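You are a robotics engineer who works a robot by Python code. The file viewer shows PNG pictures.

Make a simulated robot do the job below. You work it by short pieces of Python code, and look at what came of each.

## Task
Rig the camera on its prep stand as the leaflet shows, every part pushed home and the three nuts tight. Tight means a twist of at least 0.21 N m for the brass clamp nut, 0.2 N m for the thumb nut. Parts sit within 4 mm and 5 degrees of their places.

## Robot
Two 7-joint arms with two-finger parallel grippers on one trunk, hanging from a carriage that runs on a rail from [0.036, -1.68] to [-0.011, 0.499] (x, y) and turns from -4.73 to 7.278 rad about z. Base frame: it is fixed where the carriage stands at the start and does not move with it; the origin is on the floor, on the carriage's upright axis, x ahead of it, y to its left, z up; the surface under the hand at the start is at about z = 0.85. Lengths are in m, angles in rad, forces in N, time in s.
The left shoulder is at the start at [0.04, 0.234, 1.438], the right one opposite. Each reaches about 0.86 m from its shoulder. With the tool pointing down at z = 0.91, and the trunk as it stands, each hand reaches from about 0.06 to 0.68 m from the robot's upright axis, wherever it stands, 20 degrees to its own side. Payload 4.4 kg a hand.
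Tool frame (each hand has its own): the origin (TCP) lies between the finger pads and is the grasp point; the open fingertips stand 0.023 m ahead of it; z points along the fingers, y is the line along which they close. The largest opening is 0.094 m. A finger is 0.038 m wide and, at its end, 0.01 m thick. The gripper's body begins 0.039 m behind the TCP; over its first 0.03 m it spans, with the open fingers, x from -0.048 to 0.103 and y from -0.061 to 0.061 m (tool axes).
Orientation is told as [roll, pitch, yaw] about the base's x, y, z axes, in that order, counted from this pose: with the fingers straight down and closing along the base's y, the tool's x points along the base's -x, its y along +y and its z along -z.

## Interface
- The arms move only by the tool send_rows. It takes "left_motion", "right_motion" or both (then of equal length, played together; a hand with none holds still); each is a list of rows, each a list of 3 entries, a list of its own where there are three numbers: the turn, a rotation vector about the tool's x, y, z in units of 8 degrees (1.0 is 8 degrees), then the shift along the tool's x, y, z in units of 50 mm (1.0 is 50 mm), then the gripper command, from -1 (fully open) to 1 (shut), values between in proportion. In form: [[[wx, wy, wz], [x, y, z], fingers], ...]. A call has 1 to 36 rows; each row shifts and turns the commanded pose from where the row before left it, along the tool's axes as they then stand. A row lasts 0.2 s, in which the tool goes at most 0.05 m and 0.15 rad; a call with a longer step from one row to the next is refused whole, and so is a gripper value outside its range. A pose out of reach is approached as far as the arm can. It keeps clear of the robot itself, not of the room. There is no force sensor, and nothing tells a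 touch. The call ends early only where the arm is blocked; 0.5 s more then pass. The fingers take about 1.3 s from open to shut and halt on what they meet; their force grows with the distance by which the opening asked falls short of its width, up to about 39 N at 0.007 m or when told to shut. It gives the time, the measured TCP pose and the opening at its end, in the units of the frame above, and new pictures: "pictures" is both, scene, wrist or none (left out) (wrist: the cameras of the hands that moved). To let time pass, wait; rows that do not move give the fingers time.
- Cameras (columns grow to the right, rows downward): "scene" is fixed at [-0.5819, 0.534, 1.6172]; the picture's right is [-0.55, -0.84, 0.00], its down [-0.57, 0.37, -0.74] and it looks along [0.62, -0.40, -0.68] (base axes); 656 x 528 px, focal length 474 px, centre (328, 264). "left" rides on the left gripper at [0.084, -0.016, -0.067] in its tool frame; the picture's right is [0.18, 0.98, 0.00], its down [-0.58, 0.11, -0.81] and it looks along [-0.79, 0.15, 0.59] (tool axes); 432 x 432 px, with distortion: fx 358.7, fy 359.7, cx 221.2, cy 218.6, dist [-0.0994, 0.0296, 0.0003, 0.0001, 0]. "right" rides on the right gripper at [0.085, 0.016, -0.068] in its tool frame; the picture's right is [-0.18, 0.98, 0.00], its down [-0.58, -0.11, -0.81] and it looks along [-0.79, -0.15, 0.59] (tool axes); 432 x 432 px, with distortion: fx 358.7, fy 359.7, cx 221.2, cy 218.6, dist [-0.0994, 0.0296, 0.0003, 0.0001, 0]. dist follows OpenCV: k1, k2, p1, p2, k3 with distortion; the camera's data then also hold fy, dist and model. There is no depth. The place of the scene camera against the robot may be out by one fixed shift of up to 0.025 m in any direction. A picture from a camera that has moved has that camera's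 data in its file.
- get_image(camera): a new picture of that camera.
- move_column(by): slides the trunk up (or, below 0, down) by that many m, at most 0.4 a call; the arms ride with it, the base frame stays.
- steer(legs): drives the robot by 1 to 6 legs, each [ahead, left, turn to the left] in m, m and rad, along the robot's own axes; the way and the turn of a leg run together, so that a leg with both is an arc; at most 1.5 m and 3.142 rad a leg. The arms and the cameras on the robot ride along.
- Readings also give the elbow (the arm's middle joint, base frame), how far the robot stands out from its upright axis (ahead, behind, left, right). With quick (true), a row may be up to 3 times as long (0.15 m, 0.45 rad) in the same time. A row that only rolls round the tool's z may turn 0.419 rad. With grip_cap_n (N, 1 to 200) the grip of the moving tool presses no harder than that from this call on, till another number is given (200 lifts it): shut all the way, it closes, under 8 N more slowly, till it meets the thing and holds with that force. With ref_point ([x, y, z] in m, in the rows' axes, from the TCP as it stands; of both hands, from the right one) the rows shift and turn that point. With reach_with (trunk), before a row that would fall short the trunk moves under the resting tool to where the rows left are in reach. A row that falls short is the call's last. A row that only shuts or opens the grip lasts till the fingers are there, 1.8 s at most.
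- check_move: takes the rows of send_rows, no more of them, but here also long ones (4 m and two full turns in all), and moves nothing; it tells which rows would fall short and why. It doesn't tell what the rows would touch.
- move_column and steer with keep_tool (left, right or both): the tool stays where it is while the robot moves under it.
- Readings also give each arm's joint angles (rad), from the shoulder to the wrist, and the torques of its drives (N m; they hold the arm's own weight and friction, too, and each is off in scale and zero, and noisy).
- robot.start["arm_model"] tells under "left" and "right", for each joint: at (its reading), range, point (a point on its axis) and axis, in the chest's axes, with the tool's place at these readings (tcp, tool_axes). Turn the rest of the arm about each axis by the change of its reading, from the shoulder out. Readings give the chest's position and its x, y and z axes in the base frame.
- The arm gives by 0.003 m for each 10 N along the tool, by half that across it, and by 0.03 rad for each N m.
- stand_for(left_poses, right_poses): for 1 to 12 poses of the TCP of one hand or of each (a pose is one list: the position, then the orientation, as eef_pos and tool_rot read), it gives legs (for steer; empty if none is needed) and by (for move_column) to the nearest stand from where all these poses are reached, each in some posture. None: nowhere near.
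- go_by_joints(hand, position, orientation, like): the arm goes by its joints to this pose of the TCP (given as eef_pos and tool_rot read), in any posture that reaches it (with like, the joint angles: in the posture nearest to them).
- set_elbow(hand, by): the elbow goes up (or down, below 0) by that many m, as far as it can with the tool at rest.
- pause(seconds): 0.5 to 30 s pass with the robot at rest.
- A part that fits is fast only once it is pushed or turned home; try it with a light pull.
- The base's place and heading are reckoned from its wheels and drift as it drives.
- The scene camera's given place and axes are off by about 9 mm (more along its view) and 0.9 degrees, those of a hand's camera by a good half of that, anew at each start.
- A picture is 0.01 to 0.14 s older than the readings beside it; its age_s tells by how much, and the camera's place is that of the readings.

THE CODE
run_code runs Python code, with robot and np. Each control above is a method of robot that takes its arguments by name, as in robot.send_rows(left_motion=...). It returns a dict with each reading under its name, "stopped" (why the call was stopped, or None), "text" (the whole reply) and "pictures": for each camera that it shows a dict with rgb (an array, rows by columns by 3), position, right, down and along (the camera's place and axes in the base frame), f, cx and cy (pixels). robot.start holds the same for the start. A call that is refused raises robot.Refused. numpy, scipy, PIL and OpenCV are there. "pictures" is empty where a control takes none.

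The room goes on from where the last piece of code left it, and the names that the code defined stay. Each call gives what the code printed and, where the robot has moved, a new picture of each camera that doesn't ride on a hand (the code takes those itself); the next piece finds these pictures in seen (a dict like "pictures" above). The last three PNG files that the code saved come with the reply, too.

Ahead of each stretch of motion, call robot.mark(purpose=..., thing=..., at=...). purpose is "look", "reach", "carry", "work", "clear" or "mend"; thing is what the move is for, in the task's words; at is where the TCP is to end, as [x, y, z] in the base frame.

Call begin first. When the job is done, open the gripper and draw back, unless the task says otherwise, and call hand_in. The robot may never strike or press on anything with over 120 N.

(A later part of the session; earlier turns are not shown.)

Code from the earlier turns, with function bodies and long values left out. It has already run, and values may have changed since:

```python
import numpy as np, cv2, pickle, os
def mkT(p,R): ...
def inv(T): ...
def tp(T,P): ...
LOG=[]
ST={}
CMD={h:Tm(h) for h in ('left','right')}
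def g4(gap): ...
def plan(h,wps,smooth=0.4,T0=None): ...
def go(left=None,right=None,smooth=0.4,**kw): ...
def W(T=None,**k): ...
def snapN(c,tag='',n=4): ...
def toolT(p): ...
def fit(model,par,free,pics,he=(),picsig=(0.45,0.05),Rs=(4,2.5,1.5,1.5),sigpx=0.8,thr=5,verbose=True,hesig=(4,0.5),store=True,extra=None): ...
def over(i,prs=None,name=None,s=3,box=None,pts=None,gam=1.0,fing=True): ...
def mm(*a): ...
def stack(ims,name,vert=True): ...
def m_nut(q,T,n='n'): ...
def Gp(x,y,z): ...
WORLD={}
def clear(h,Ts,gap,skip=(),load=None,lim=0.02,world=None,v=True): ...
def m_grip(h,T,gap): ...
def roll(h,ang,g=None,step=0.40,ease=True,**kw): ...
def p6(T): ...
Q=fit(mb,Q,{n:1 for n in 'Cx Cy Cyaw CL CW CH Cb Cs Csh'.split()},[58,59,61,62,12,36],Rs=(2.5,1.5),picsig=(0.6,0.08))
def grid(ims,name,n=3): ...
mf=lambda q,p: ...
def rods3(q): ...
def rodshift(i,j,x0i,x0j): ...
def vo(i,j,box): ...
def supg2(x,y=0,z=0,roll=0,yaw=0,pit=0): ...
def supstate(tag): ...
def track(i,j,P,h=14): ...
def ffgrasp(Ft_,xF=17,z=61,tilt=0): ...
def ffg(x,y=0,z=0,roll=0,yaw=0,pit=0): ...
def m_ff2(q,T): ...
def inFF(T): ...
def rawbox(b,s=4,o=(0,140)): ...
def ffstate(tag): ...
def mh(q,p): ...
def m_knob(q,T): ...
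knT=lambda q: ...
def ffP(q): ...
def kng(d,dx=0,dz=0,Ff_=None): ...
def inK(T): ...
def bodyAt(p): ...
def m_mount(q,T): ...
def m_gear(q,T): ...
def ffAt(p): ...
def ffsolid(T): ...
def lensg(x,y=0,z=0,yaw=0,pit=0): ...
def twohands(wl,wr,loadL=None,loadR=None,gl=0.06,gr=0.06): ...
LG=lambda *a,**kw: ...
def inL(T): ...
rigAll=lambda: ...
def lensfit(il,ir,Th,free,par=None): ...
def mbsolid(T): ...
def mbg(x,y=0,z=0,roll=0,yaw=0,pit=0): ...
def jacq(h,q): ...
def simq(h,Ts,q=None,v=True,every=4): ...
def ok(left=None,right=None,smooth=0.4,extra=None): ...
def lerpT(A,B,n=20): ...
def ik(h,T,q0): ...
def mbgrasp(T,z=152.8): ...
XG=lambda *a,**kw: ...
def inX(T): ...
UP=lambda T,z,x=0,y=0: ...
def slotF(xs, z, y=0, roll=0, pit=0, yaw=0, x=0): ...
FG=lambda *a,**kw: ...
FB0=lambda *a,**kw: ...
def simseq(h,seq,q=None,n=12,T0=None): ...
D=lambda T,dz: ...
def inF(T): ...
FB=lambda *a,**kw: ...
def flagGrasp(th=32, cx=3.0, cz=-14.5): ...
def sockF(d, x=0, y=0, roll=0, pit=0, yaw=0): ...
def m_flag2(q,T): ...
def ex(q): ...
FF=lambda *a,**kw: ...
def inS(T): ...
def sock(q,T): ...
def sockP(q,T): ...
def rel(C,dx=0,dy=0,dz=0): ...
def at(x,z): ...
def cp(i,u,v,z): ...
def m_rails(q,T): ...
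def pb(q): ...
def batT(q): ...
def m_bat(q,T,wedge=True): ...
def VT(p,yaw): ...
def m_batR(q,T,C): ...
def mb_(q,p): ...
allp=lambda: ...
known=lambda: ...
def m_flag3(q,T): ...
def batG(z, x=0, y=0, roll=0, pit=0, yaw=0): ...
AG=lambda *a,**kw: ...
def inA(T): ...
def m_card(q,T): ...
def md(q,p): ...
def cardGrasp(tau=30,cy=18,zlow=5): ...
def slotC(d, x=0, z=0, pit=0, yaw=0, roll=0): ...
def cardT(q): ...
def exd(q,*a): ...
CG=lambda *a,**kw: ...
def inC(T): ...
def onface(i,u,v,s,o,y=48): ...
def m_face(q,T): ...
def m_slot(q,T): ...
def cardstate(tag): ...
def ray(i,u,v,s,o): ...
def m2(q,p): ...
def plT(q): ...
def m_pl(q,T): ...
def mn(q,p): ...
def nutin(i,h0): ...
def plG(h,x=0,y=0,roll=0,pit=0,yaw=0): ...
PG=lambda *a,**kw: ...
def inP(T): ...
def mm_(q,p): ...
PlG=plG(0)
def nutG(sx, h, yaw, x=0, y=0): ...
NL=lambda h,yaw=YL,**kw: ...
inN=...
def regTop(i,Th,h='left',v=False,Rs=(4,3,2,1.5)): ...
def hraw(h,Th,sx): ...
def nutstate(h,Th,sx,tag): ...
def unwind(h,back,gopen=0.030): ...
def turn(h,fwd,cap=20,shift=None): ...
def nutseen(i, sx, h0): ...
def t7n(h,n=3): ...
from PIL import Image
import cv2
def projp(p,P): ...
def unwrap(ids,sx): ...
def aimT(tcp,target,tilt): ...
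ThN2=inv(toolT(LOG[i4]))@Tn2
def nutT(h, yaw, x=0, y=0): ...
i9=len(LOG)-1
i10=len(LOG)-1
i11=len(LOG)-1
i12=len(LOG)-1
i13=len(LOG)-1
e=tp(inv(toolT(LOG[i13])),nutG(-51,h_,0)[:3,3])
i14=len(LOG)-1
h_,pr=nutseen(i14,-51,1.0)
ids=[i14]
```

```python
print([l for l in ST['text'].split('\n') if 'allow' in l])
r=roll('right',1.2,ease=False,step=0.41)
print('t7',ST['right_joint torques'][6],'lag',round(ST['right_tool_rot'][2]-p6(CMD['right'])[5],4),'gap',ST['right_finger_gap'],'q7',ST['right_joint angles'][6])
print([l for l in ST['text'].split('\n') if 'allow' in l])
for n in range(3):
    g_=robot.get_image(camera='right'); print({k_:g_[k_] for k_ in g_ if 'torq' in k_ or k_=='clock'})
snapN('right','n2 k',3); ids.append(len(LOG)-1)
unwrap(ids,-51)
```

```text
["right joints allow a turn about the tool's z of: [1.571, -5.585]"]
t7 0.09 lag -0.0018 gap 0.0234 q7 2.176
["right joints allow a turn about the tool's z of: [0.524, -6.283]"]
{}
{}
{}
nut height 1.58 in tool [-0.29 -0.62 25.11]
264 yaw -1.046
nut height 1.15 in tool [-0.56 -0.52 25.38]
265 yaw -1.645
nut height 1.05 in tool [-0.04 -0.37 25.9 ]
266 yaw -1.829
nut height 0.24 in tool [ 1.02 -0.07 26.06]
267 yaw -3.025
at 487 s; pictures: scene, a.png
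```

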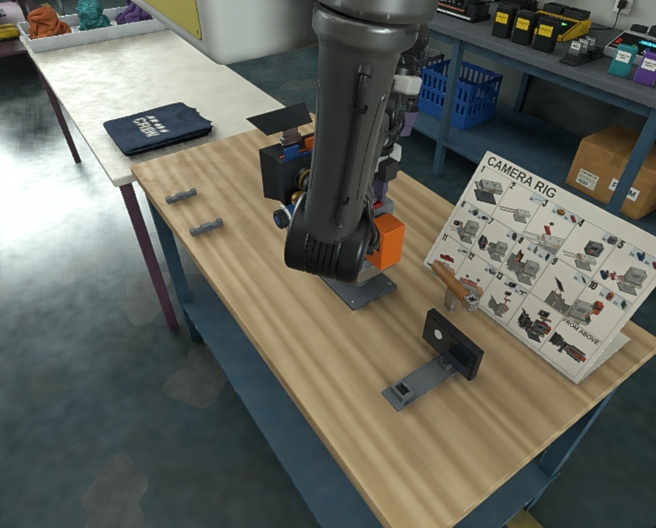

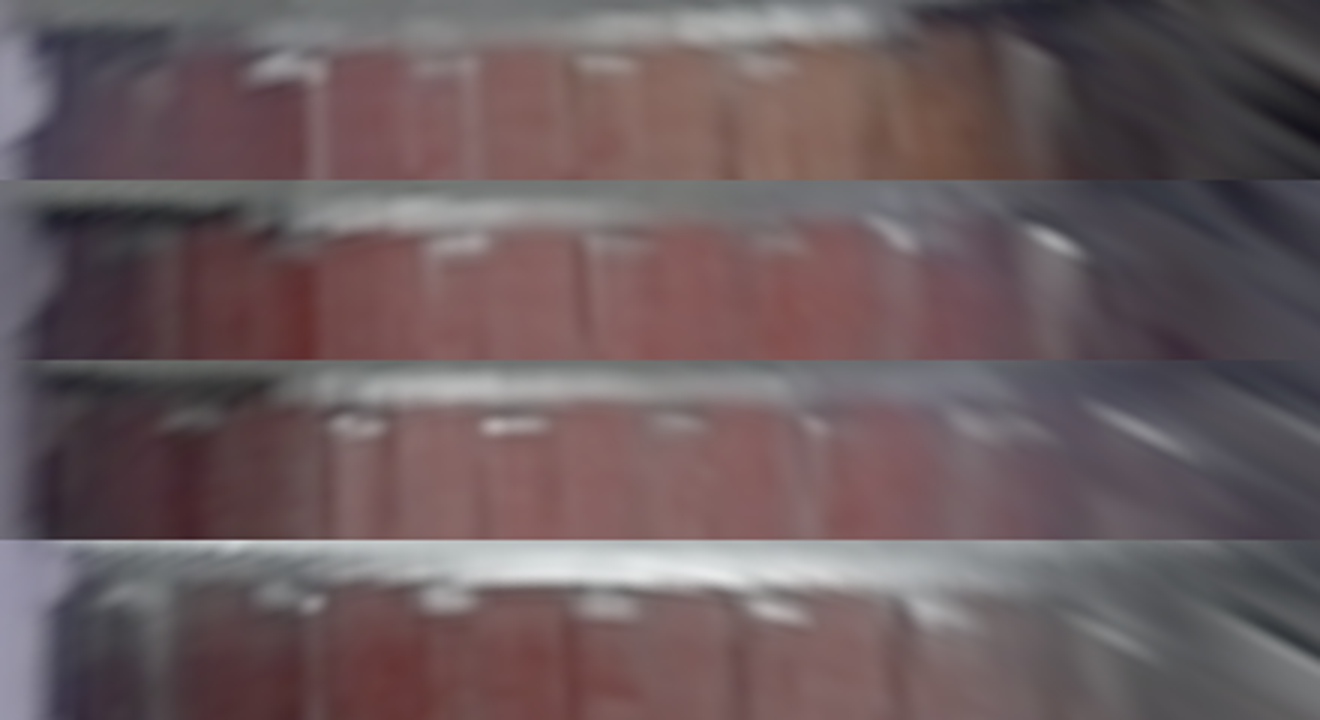

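```python
r=roll('right',0.2,ease=False,step=0.41)
print('t7',ST['right_joint torques'][6],'lag',round(ST['right_tool_rot'][2]-p6(CMD['right'])[5],4),'gap',ST['right_finger_gap'],'q7',ST['right_joint angles'][6])
snapN('right','n2 k',3); ids.append(len(LOG)-1)
print(t7n('right',4))
unwrap(ids[-3:],-51)
stack([over(i,[],False,5,(170,215,290,335)) for i in ids[-3:]],'b.png',False)
```

```text
t7 0.0 lag 0.0011 gap 0.0234 q7 2.316
[-0.08, -0.07, -0.12, -0.23]
nut height 1.05 in tool [-0.04 -0.37 25.9 ]
266 yaw -1.829
nut height 0.23 in tool [ 1.03 -0.07 26.05]
267 yaw -3.025
nut height 0.1 in tool [ 1.01 -0.02 25.89]
268 yaw 3.06
at 490 s; pictures: scene, a.png, b.png
```

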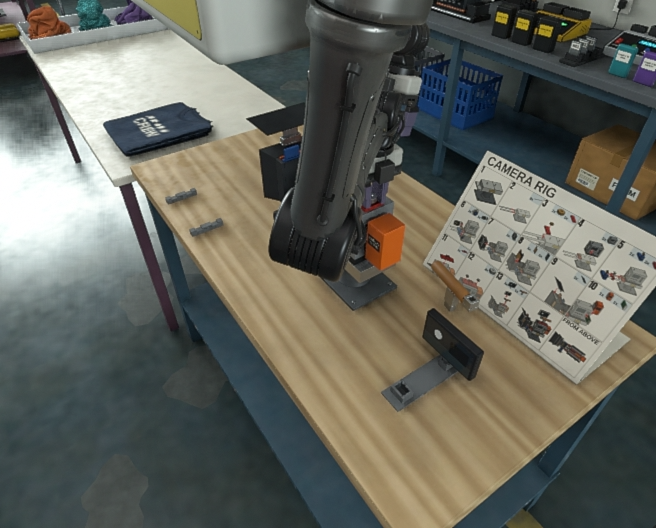

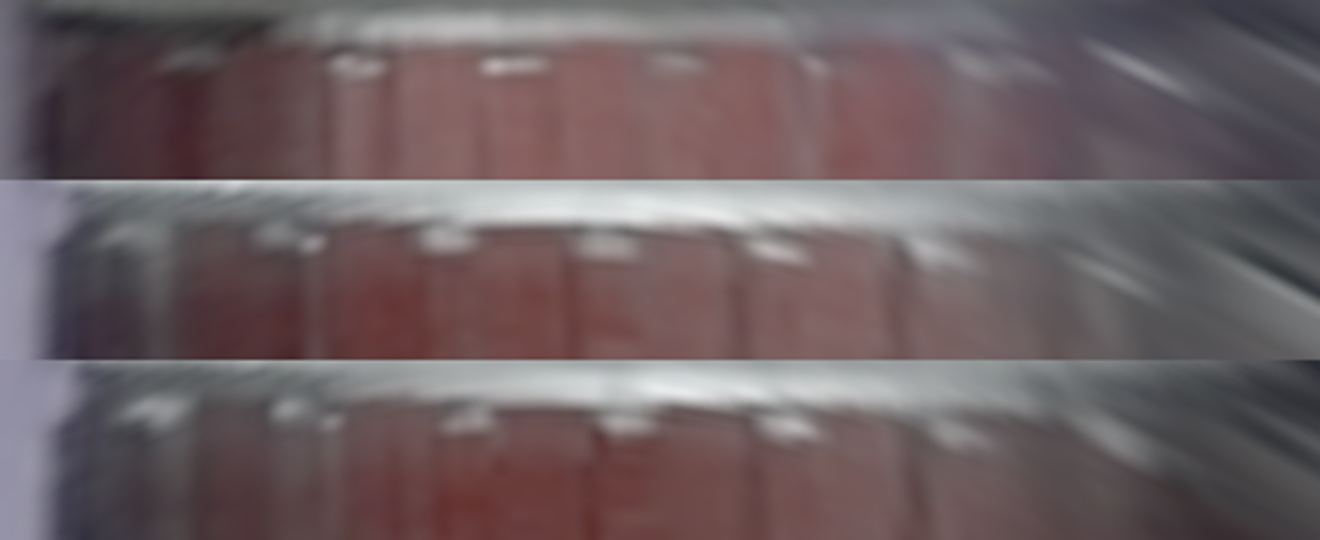

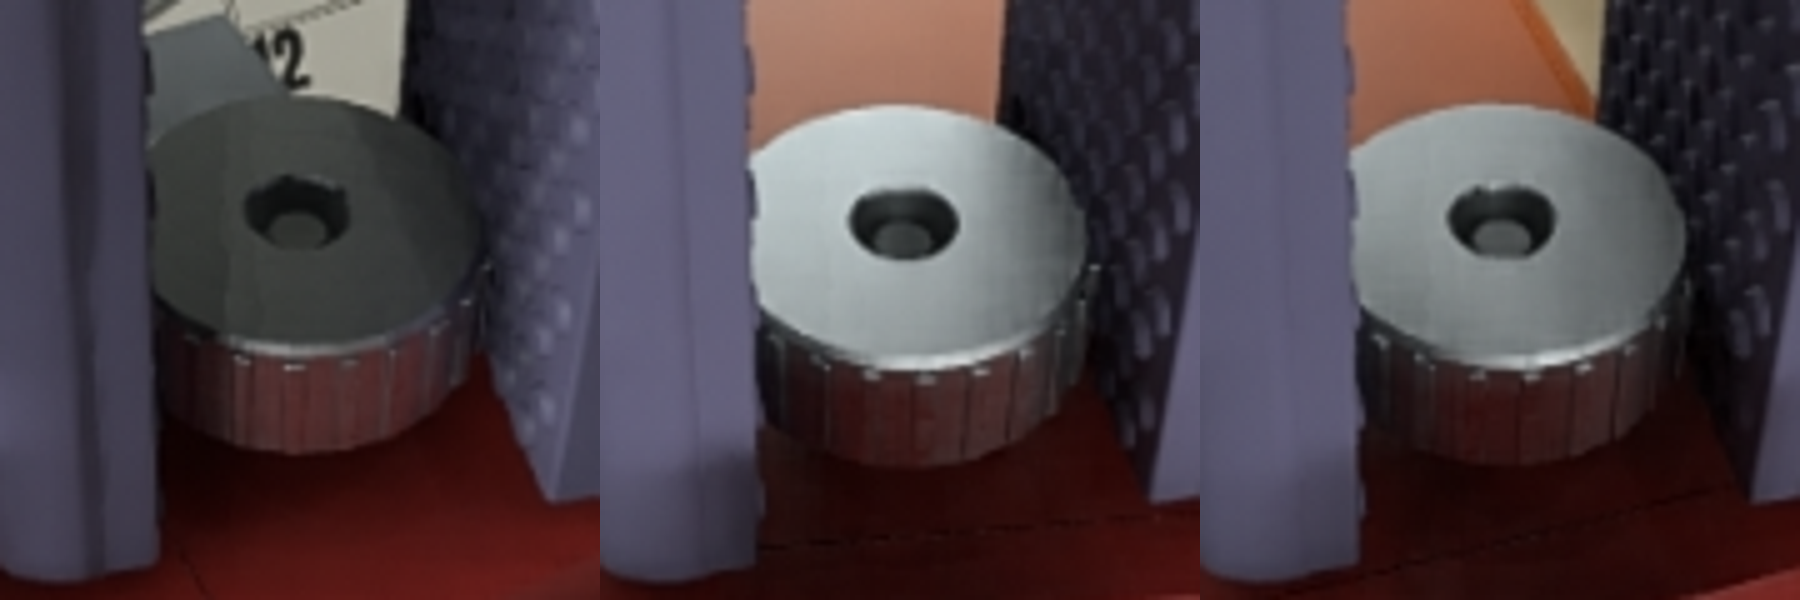

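```python
unwind('right',5.2,0.030)
tfree=[ST['right_joint torques'][6]]
a=nutstate('right',ThN2,-51,'nut2 b4'); i15=len(LOG)-1
h_,pr=nutseen(i15,-51,0.5)
e=tp(inv(toolT(LOG[i15])),nutG(-51,h_,0)[:3,3])
turn('right',2.0,200,shift=np.clip([0.6*e[0],0.4*e[1],e[2]-0.0245],-0.0012,0.0012))
print('t7',ST['right_joint torques'][6],'lag',round(ST['right_tool_rot'][2]-p6(CMD['right'])[5],4),'gap',ST['right_finger_gap'],'q7',ST['right_joint angles'][6])
snapN('right','n2 k',3); ids=[i15,len(LOG)-1]
r=roll('right',0.2,ease=False,step=0.41)
print('t7',ST['right_joint torques'][6],'lag',round(ST['right_tool_rot'][2]-p6(CMD['right'])[5],4),'gap',ST['right_finger_gap'],'q7',ST['right_joint angles'][6])
snapN('right','n2 k',3); ids.append(len(LOG)-1)
print(t7n('right',3))
unwrap(ids,-51)
stack([over(i,[],False,5,(170,215,290,335)) for i in ids[-3:]],'b.png',False)
```

```text
nut2 b4 raw [-1.31 -1.81  0.34] gap 0.0303 q [ 0.99  0.13 -2.08  1.8   0.83 -1.24 -1.59] tq [13.22 -5.25  7.71  3.76  0.14 -0.01 -0.18]
nut height 1.07 in tool [-2.11 -1.1  25.33]
t7 -0.12 lag 0.0002 gap 0.0235 q7 0.014
t7 0.05 lag 0.0072 gap 0.0237 q7 0.164
[-0.14, -0.22, -0.14]
nut height 1.08 in tool [-2.11 -1.1  25.33]
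269 yaw 1.975
nut height 1.57 in tool [-1.87 -0.02 25.18]
270 yaw -0.023
nut height 0.86 in tool [-1.99 -0.62 25.29]
271 yaw -0.217
at 498 s; pictures: scene, a.png, b.png
```

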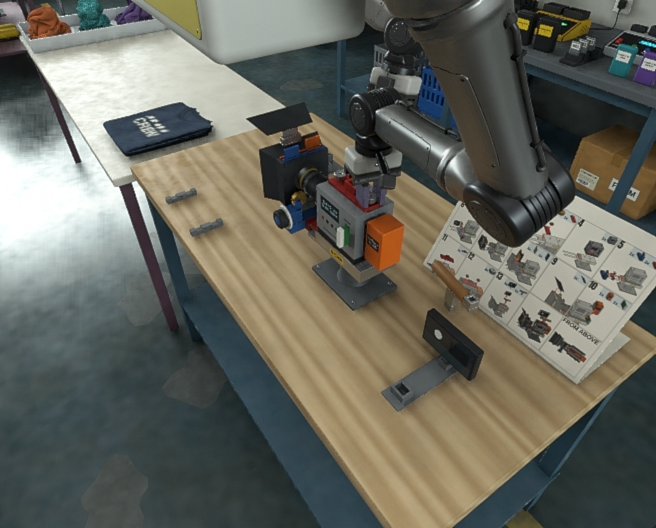

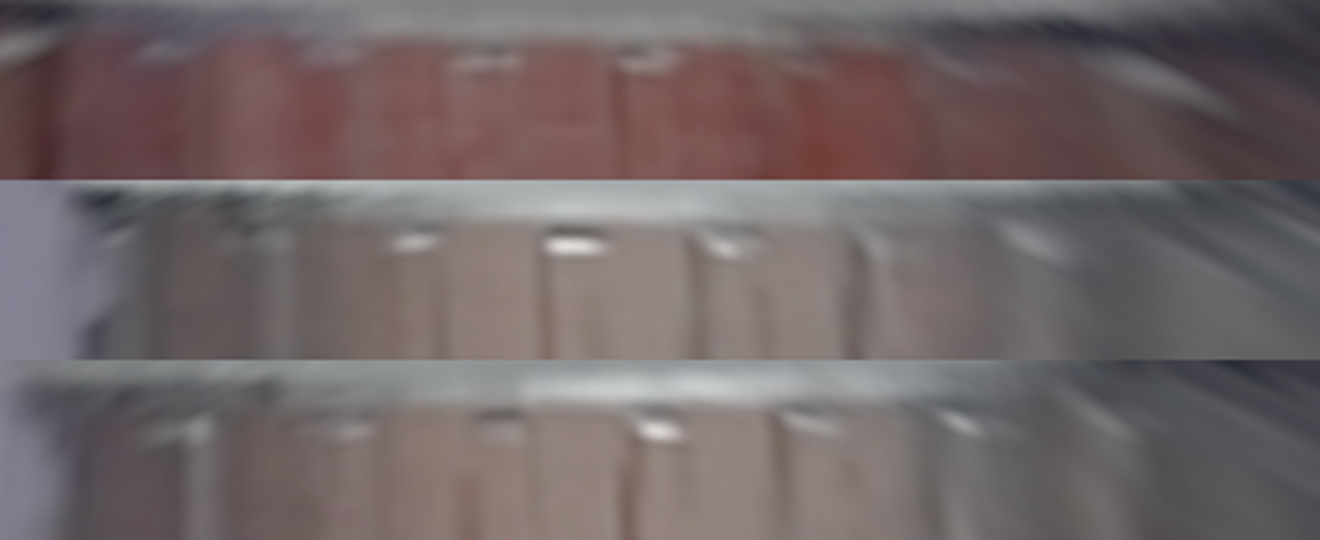

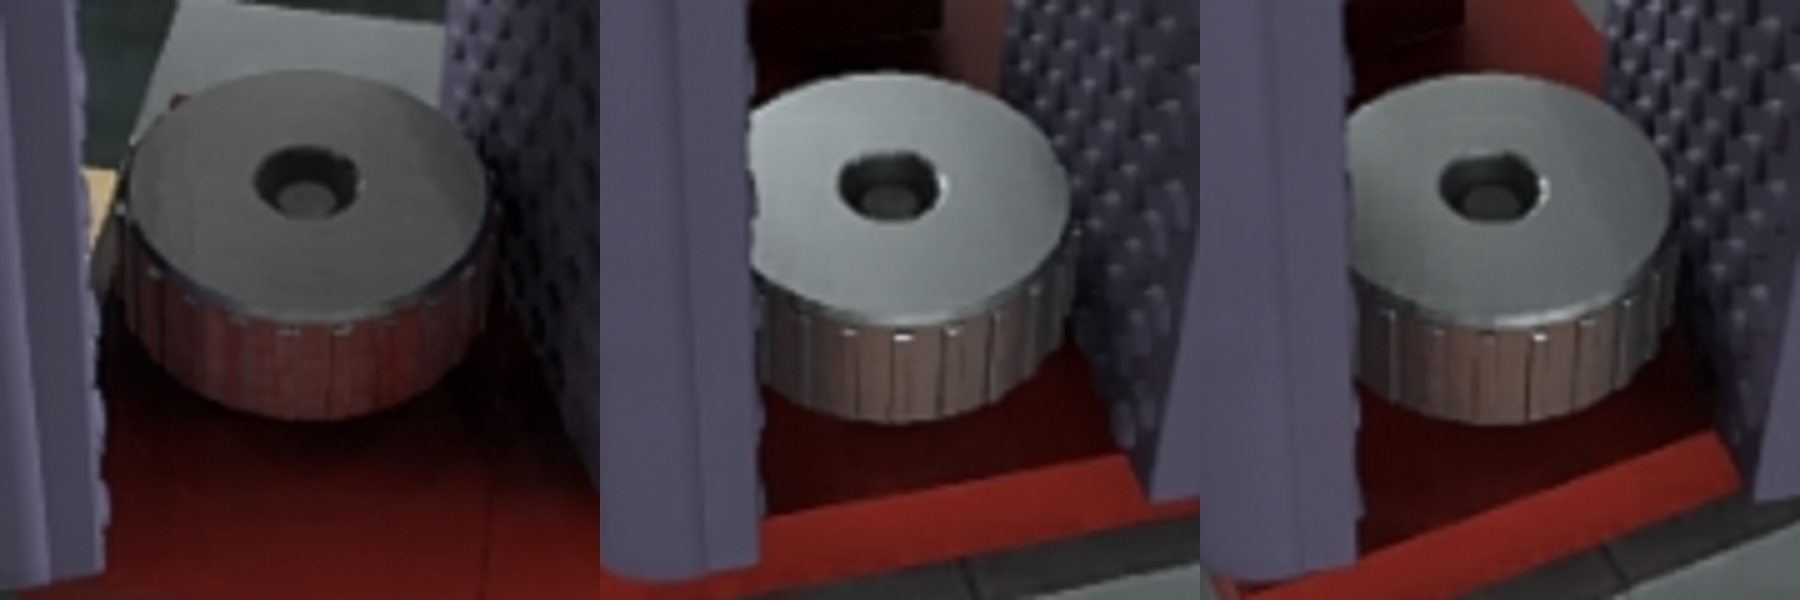

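```python
def tw(h,ang,step=0.41):
    roll(h,ang,ease=False,step=step)
    d=(ST[h+'_tool_rot'][2]-p6(CMD[h])[5]+np.pi)%(2*np.pi)-np.pi
    print('twist',ang,'t7',ST[h+'_joint torques'][6],'lag',round(d,4),'gap',ST[h+'_finger_gap'],'q7',ST[h+'_joint angles'][6])
    snapN(h,'k',3); return len(LOG)-1
ids=[ids[-1]]
ids.append(tw('right',2.05))
ids.append(tw('right',0.2))
ids.append(tw('right',0.2))
print([l for l in ST['text'].split('\n') if 'allow' in l])
unwrap(ids,-51)
print([(i,p['tag']) for i,p in enumerate(LOG) if 25<i<62])
```

```text
twist 2.05 t7 0.08 lag 0.0002 gap 0.0236 q7 1.672
twist 0.2 t7 0.08 lag 0.0022 gap 0.0233 q7 1.817
twist 0.2 t7 0.16 lag 0.0002 gap 0.0234 q7 1.95
["right joints allow a turn about the tool's z of: [0.873, -6.283]"]
nut height 0.99 in tool [-1.66 -0.19 25.  ]
271 yaw -0.217
nut height -0.22 in tool [ 0.   -0.01 25.75]
272 yaw -2.271
nut height -0.06 in tool [ 0.47  0.27 25.8 ]
273 yaw -2.469
nut height 0.09 in tool [ 0.47  0.05 25.85]
274 yaw -2.674
[(26, 'barpre'), (27, 'obs2'), (28, 'bargrip'), (29, 'barstage'), (30, 'barstage'), (31, 'barin'), (32, 'barin'), (33, 'barrel'), (34, 'barrel'), (35, 'nutpre'), (36, 'nutpre'), (37, 'nutgrip'), (38, 'nutup'), (39, 'nutgrip2'), (40, 'nutstage'), (41, 'nutstage'), (42, 'nuton'), (43, 'nuton2'), (44, 'nuton2'), (45, 'nutturn1'), (46, 'nutturn1'), (47, 'nutturn2'), (48, 'nutturn'), (49, 'nutturn'), (50, 'nutturn'), (51, 'nutturn'), (52, 'k0'), (53, 'k1'), (54, 'k2'), (55, 'k3'), (56, 'predrive'), (57, 'predrive'), (58, 'postdrive'), (59, 'postdrive'), (60, 'clearview'), (61, 'bodypre')]
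at 501 s; pictures: scene, a.png
```

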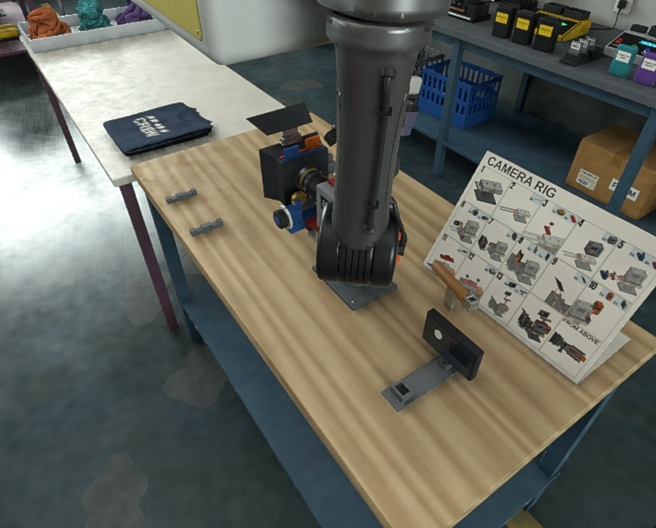

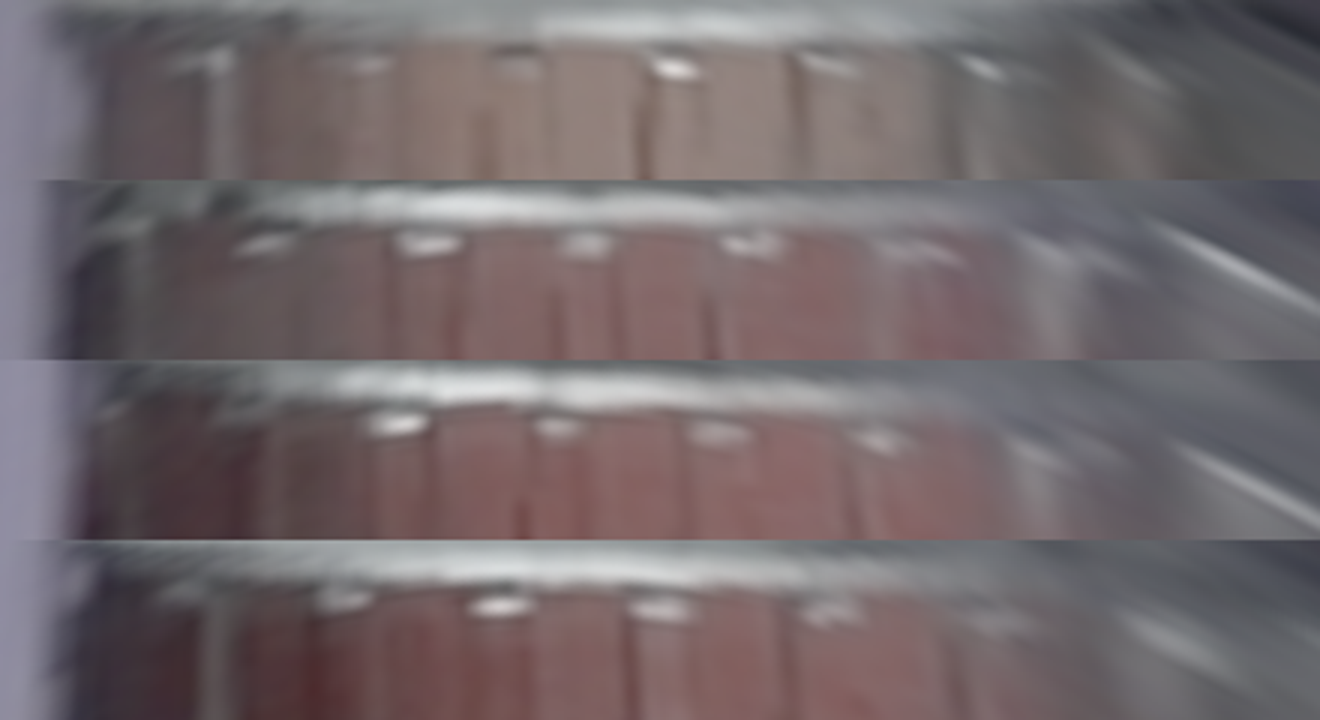

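```python
WORLD['nut2']=m_nut(Q,nutG(-51,0.2,0),'m'); WORLD['nut1']=m_nut(Q,nutG(51,0.3,0),'m')
print(p6(CMD['right']), inN(CMD['right']@ThN2,-51))
def nT1(h,yaw,x=0,y=0):
    N=nutG(51,0,0,x,y); return VT(N[:3,3]+[0,0,0.0252+h*1e-3],yaw)
B0=UP(CMD['right'],0.028); B1=VT((B0[:3,3]+nT1(30,0)[:3,3])/2,-65); B2=nT1(27,25,-0.5,1.0)
wr=[W(B0,v=0.12),W(B1),W(B2)]
print(ok(None,wr)); print(simseq('right',[B0,B1,B2]))
sr=plan('right',wr,0.4); print(len(sr))
clear('right',[t for t,g in sr][2:],0.03,skip=('nut2',))
Ts=[nT1(0,y_) for y_ in range(25,-216,-15)]
clear('right',Ts,0.03,skip=('nut1',))
print([(clear('left',CMD['left'],0.09,world={'r':m_grip('right',T,0.03)},lim=.2,v=False)[0][0]) for T in Ts])
print(ok(None,wr,extra=Ts[::2]))
```

```text
[0.020093106274460218, 0.03331614621301942, 1.1184683033674834, 0.0, 0.0, -2.674248081051227] (array([-2.95,  3.75, -0.23]), array([0.05, 0.1 ]))
(True, 'every row is in reach')
[0.02  0.033 1.146] [-0.07  0.01 -0.86  1.89 -0.05 -1.84  1.95] err 0.0
[0.073 0.033 1.147] [ 0.32  0.08 -1.29  1.77  0.33 -1.77  0.91] err 0.0
[0.125 0.033 1.145] [ 0.67 -0.03 -1.68  1.62  0.67 -1.56 -0.31] err 0.0
[ 0.6716 -0.0275 -1.6767  1.6179  0.6702 -1.5634 -0.3102]
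27
  clear: tip-/plate 12.2, tip+/plate 12.4, tip-/nut1 16.3, tip+/nut1 16.6, tip+/body 19.9, tip-/body 19.9
  clear: tip-/plate 2.1, tip+/plate 2.2, fin+/plate 7.5, fin-/plate 7.5, tip+/body 9.6, tip-/body 9.6, fin+/body 18.2, fin-/body 18.2
[45.8, 48.3, 42.2, 41.1, 40.8, 45.0, 54.7, 58.5, 49.8, 41.1, 40.8, 41.9, 45.8, 48.3, 42.2, 26.7, 1.7]
(False, "right hand would fall short: row 36 (row 36: the arm would meet the robot's body; short by 0.0 m and 0.227 rad; another posture of the arm reaches the last pose; with reach_with the robot looks for a place from which the rows are in reach)")
at 501 s; pictures: scene
```

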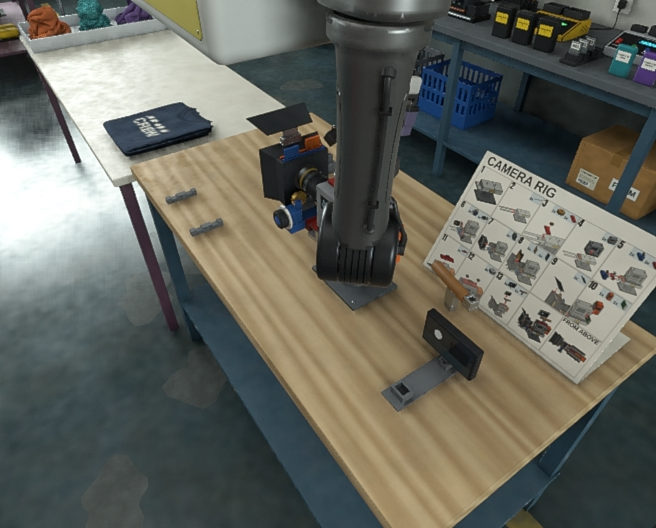

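```python
robot.mark(purpose='mend',thing='front thumb nut',at=[float(x) for x in nT1(0,25)[:3,3]])
Bc=rel(CMD['right'],2.2,-2.6,0)
go(None,[W(Bc,g=g4(0.030),t=0.6)],smooth=0.1)
B0=UP(Bc,0.028); B2=nT1(18,25,-0.5,1.0); B1b=nT1(27,10,-6,1)
go(None,[W(B0,v=0.12),W(B1),W(B1b),W(B2,v=0.08)])
a=snapN('right','nut1 again',3); i16=len(LOG)-1
h_,pr=nutseen(i16,51,0.5)
print(ST['right_joint torques'][6])
b=snapN('left','nut2 done',3); j16=len(LOG)-1
stack([over(i16,pr,False,4,(100,170,340,410)),over(j16,m_pl(Q,PlG)+WORLD['nut1']+WORLD['nut2'],False,5,(90,170,282,362))],'a.png',False)
```

```text
right pos [0.0244 0.027  1.118 ] err mm [ 2.1 -3.8 -0.5] deg [-0.15  0.18 -0.27] gap 0.0296 q [-0.06  0.01 -0.86  1.8  -0.04 -1.75  1.95]
right pos [0.1264 0.0299 1.1348] err mm [ 1.6 -2.9 -0.7] deg [-0.28  0.06 -0.02] gap 0.0296 q [ 0.66 -0.03 -1.68  1.58  0.66 -1.54 -0.33]
nut height 1.48 in tool [ 0.66  2.77 40.58]
-0.27
at 508 s; pictures: scene, a.png
```

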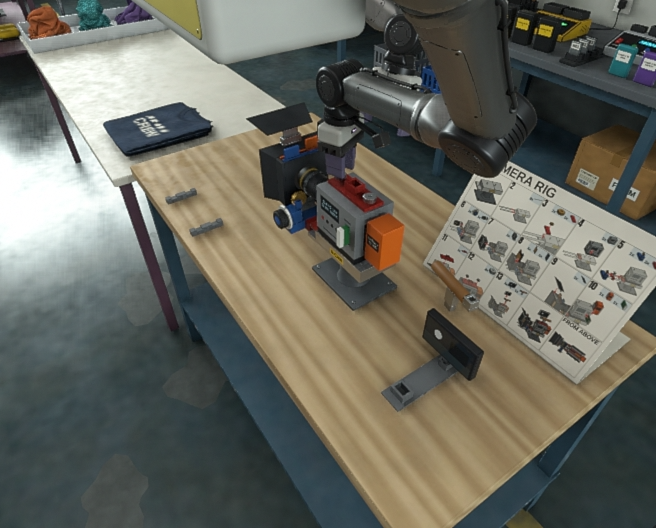

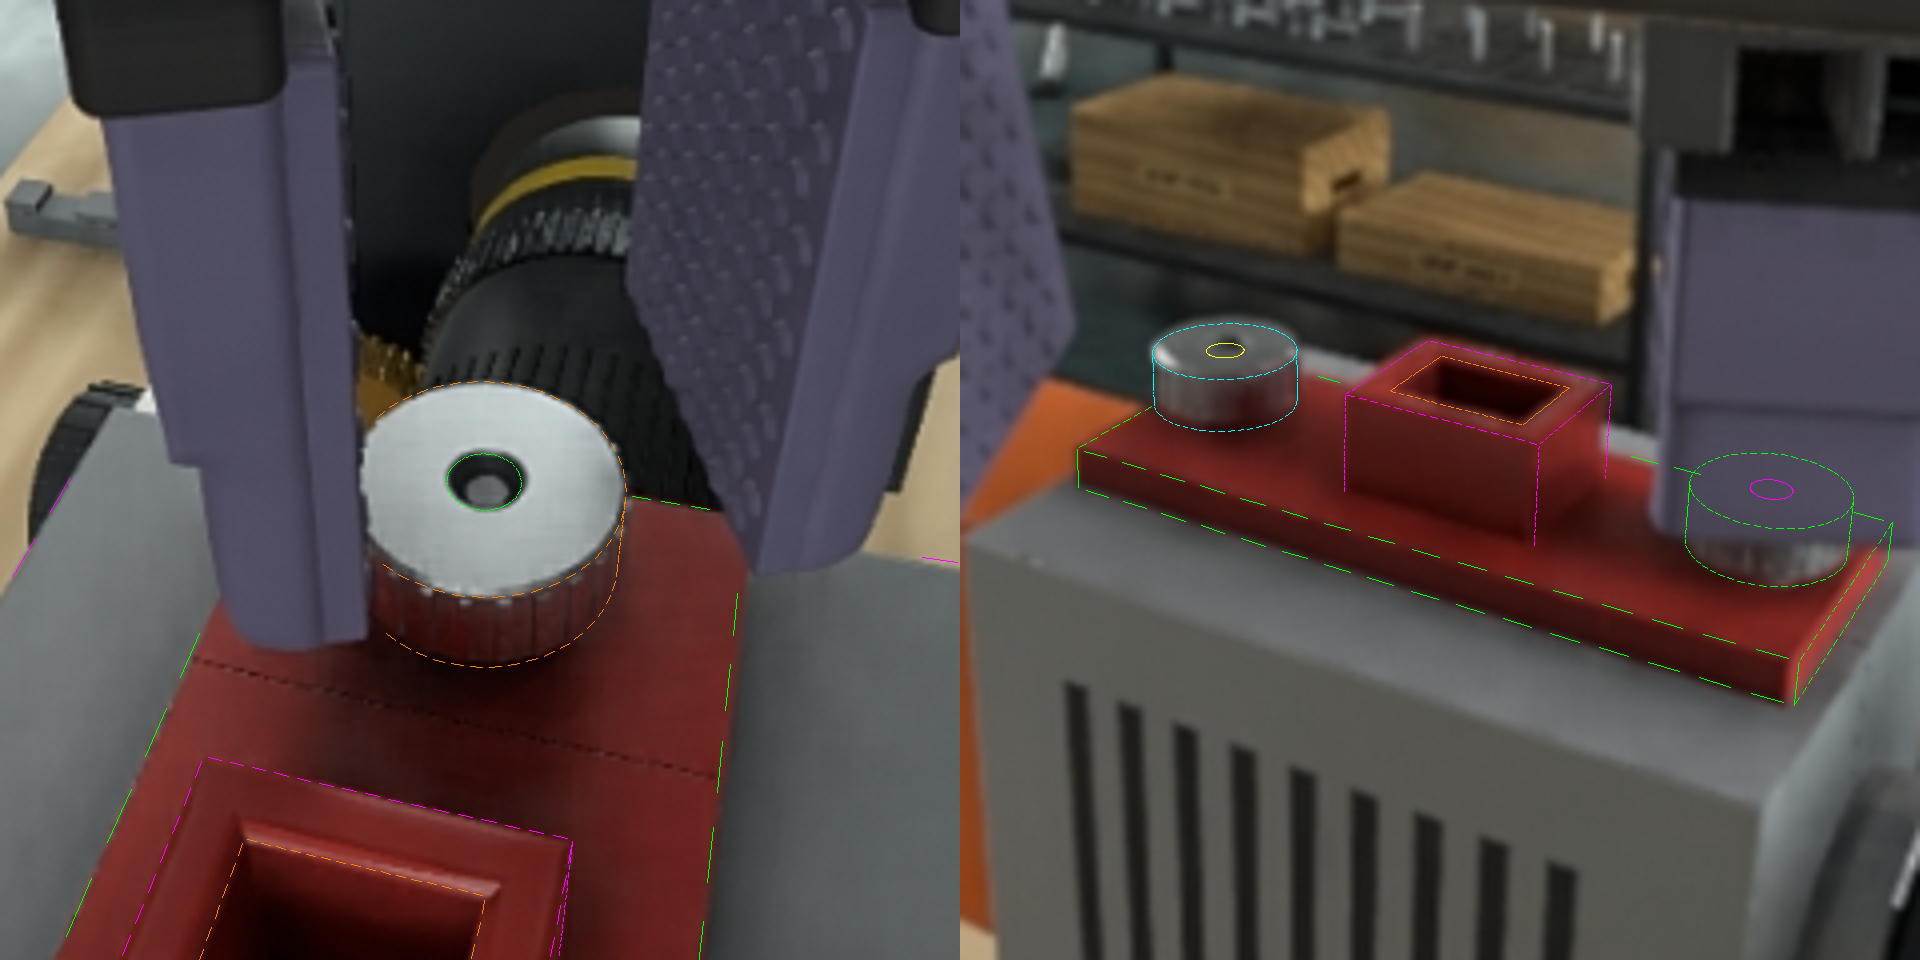

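```python
D1=CMD['right']@mkT(mm(0.5,2.7,2),np.eye(3)); D2=D1@mkT(mm(0,0,13.8),np.eye(3))
go(None,[W(D1,g=g4(0.033),t=0.3),W(D2,v=0.04)],smooth=0.2)
a=snapN('right','nut1 again2',3); i17=len(LOG)-1
h_,pr=nutseen(i17,51,1.0); print('free t7',ST['right_joint torques'][6])
e=tp(inv(toolT(LOG[i17])),nutG(51,h_,0)[:3,3])
assert abs(e[1])<0.003 and abs(e[2]-0.025)<0.002
turn('right',2.9,200,shift=np.clip([0.6*e[0],0.4*e[1],0],-0.0012,0.0012))
print('t7',ST['right_joint torques'][6],'gap',ST['right_finger_gap'])
snapN('right','k',3); ids=[i17,len(LOG)-1]
ids.append(tw('right',0.2)); ids.append(tw('right',0.2))
unwrap(ids,51)
```

```text
right pos [0.1243 0.032  1.1197] err mm [ 1.1 -3.  -0. ] deg [-0.28  0.06 -0.02] gap 0.0328 q [ 0.66 -0.03 -1.71  1.55  0.65 -1.49 -0.32]
nut height 1.51 in tool [-0.03 -0.37 25.6 ]
free t7 -0.24
t7 0.04 gap 0.0231
twist 0.2 t7 0.11 lag 0.0107 gap 0.0237 q7 2.126
twist 0.2 t7 -0.11 lag 0.0037 gap 0.0237 q7 2.325
nut height 1.52 in tool [-0.04 -0.37 25.6 ]
277 yaw 0.437
nut height 0.88 in tool [-0.24 -0.24 25.56]
278 yaw -2.458
nut height 0.83 in tool [-1.35 -0.34 25.55]
279 yaw -2.654
nut height 0.78 in tool [-0.91 -0.1  25.38]
280 yaw -2.859
at 513 s; pictures: scene, a.png
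```

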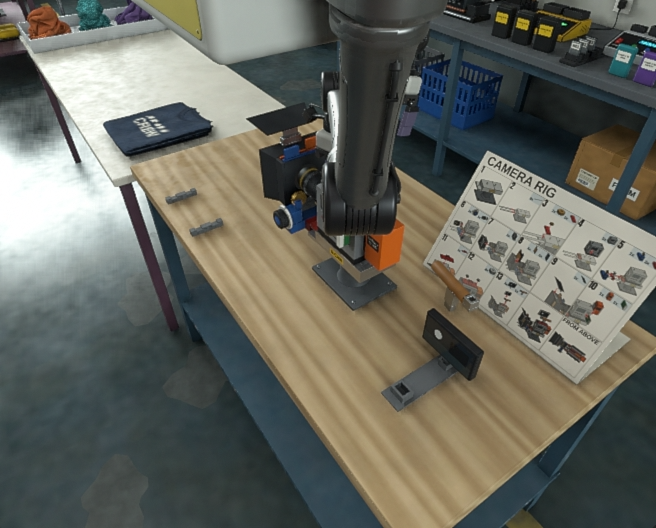

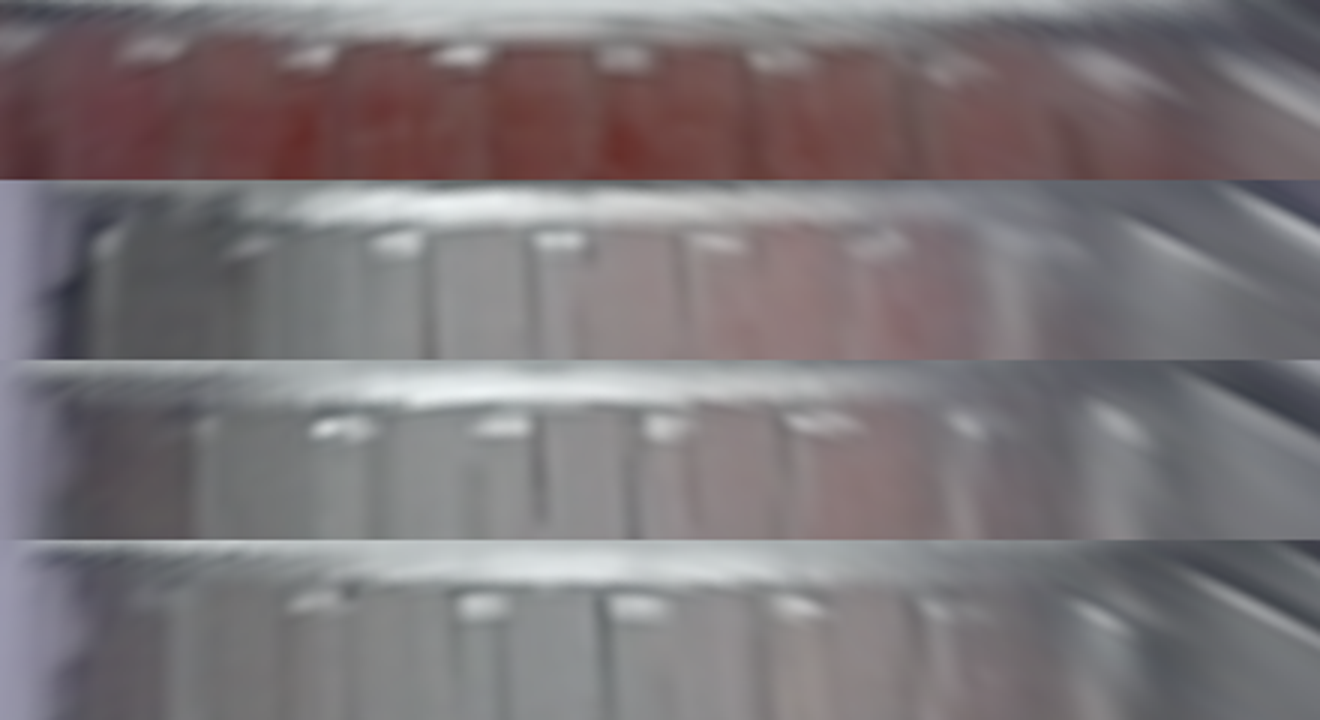

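```python
for i in range(42,58): print(i,LOG[i]['cam'],LOG[i]['tag'],np.round(p6(toolT(LOG[i])),4),LOG[i]['gap'],np.round(LOG[i]['q'],2) if 'q' in LOG[i] else '')
stack([over(i,[],False,4,(160,205,280,345)) for i in (52,53,54,55)],'a.png',False)
```

```text
42 left nuton [ 0.1667  0.0341  0.9908 -0.0027  0.0001  0.9598] 0.0272 [ 0.01  0.02 -0.19  1.94  0.02 -1.94  2.73]
43 left nuton2 [ 0.1664  0.0338  0.9911 -0.0044 -0.0034  0.9639] 0.0272 [ 0.   -0.05 -0.13  1.94 -0.05 -1.94  2.65]
44 right nuton2 [-0.0794  0.0697  1.0583  0.0017 -0.3511 -0.056 ] 0.0941 [ 1.29  0.61 -2.    2.13  0.98 -0.87  0.17]
45 left nutturn1 [0.1666 0.033  0.9906 0.0015 0.0022 1.9472] 0.0279 [ 0.73  0.74 -1.38  1.94  0.86 -1.42 -1.57]
46 right nutturn1 [-0.0798  0.0695  1.0587  0.0018 -0.3508 -0.0561] 0.0941 [ 1.29  0.61 -2.    2.13  0.98 -0.88  0.17]
47 left nutturn2 [ 0.1664  0.0331  0.9868 -0.0031 -0.0033  1.0487] 0.0279 [ 0.87  0.75 -1.57  1.93  0.91 -1.32 -2.4 ]
48 left nutturn [ 0.166   0.0325  0.9875 -0.0063 -0.0024  1.0451] 0.0282 [ 0.88  0.74 -1.58  1.92  0.91 -1.32 -2.4 ]
49 left nutturn [ 0.1664  0.0332  0.9868 -0.0058 -0.0078  1.0474] 0.0279 [ 0.89  0.74 -1.59  1.92  0.92 -1.32 -2.39]
50 left nutturn [ 0.1671  0.0327  0.989  -0.0026 -0.0001  2.6498] 0.0278 [ 0.64  0.72 -1.26  1.93  0.82 -1.48 -0.92]
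51 left nutturn [ 0.1667  0.0341  0.9878 -0.0048 -0.0012  1.2502] 0.0282 [ 0.85  0.75 -1.55  1.93  0.9  -1.34 -2.2 ]
52 left k0 [ 0.1666  0.0344  0.9871 -0.0033  0.0011  1.2487] 0.0276 [ 0.85  0.75 -1.55  1.93  0.9  -1.34 -2.2 ]
53 left k1 [ 0.1663  0.0348  0.9867 -0.003   0.0003  1.1857] 0.0277 [ 0.86  0.75 -1.56  1.93  0.9  -1.33 -2.26]
54 left k2 [ 0.1664  0.0349  0.9867 -0.0032  0.0001  1.1817] 0.0275 [ 0.87  0.75 -1.56  1.93  0.9  -1.33 -2.26]
55 left k3 [ 0.1664  0.0348  0.9865 -0.0059  0.0003  0.7898] 0.0275 [ 0.92  0.74 -1.64  1.93  0.92 -1.29 -2.62]
56 left predrive [ 0.2351 -0.0004  1.0996 -0.0018 -0.2061  2.1823] 0.0306 [ 0.96  0.94 -1.33  1.96  1.36 -1.46 -1.55]
57 right predrive [-0.0798  0.0691  1.0582  0.0019 -0.3508 -0.0565] 0.0941 [ 1.29  0.61 -2.    2.12  0.98 -0.87  0.17]
at 513 s; pictures: a.png
```

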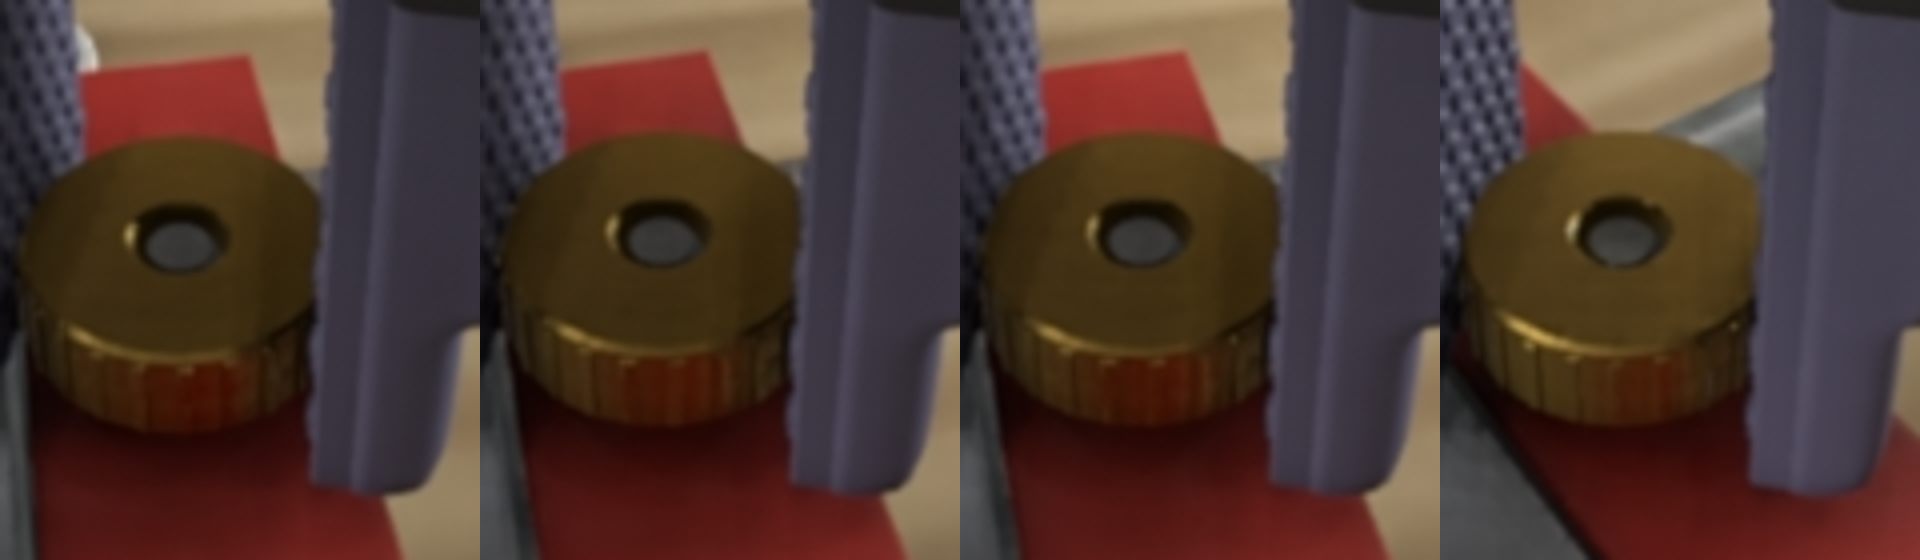

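```python
def unwrapB(ids,R=0.0146):
    out=[]
    for i in ids:
        p=LOG[i]
        q=fit(lambda q,p:m_nut(Q,mkT(Gp(q['x'],q['y'],q['z']),np.eye(3))),dict(x=17,y=0,z=-0.6),dict(x=2,y=2,z=0.3),[i],Rs=(5,3,2,1.5),store=False,picsig=(0.01,0.001),verbose=False)
        c=Gp(q['x'],q['y'],q['z']); yaw=p6(toolT(p))[5]
        th=np.pi+yaw+np.linspace(-1.1,1.1,440); zz=np.linspace(14,5,60)*1e-3
        P=np.stack([c[0]+R*np.cos(th)[None,:]+0*zz[:,None],c[1]+R*np.sin(th)[None,:]+0*zz[:,None],c[2]+zz[:,None]+0*th[None,:]],-1)
        uv=projp(p,P).astype(np.float32); im=cv2.remap(p['rgb'].astype(np.float32),uv[...,0],uv[...,1],cv2.INTER_CUBIC); out.append(im/np.percentile(im,99.5))
        print(i,'yaw',round(yaw,3),np.round([q['x'],q['y'],q['z']],2),'in tool',np.round(tp(inv(toolT(p)),c)*1e3,2))
    im=np.vstack(out); im=(np.clip(im,0,1)**0.6*255).astype(np.uint8)
    Image.fromarray(im).resize((1320,180*len(ids)),Image.BICUBIC).save('a.png')
unwrapB([48,49,50,51,52,53,54,55])
grid([over(i,[],False,12,(180,245,230,285)) for i in (47,48,49,50,51,52,54,55)],'b.png',3)
```

```text
48 yaw 1.045 [17.33  2.72 -0.28] in tool [-2.72  1.15 26.4 ]
49 yaw 1.047 [17.71  0.92 -0.64] in tool [-0.43 -0.13 26.14]
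50 yaw 2.65 [16.77 -0.83 -0.76] in tool [-0.53  1.34 28.4 ]
51 yaw 1.25 [17.1   0.14 -0.78] in tool [ 1.34  0.07 27.19]
52 yaw 1.249 [17.08  0.06 -0.79] in tool [ 1.64 -0.19 26.5 ]
53 yaw 1.186 [16.83  0.85 -0.71] in tool [ 1.27 -0.24 26.03]
54 yaw 1.182 [17.05  0.94 -0.75] in tool [ 1.2  -0.26 26.12]
55 yaw 0.79 [16.55  0.97 -0.71] in tool [ 1.28 -0.24 25.89]
at 513 s; pictures: a.png, b.png
```

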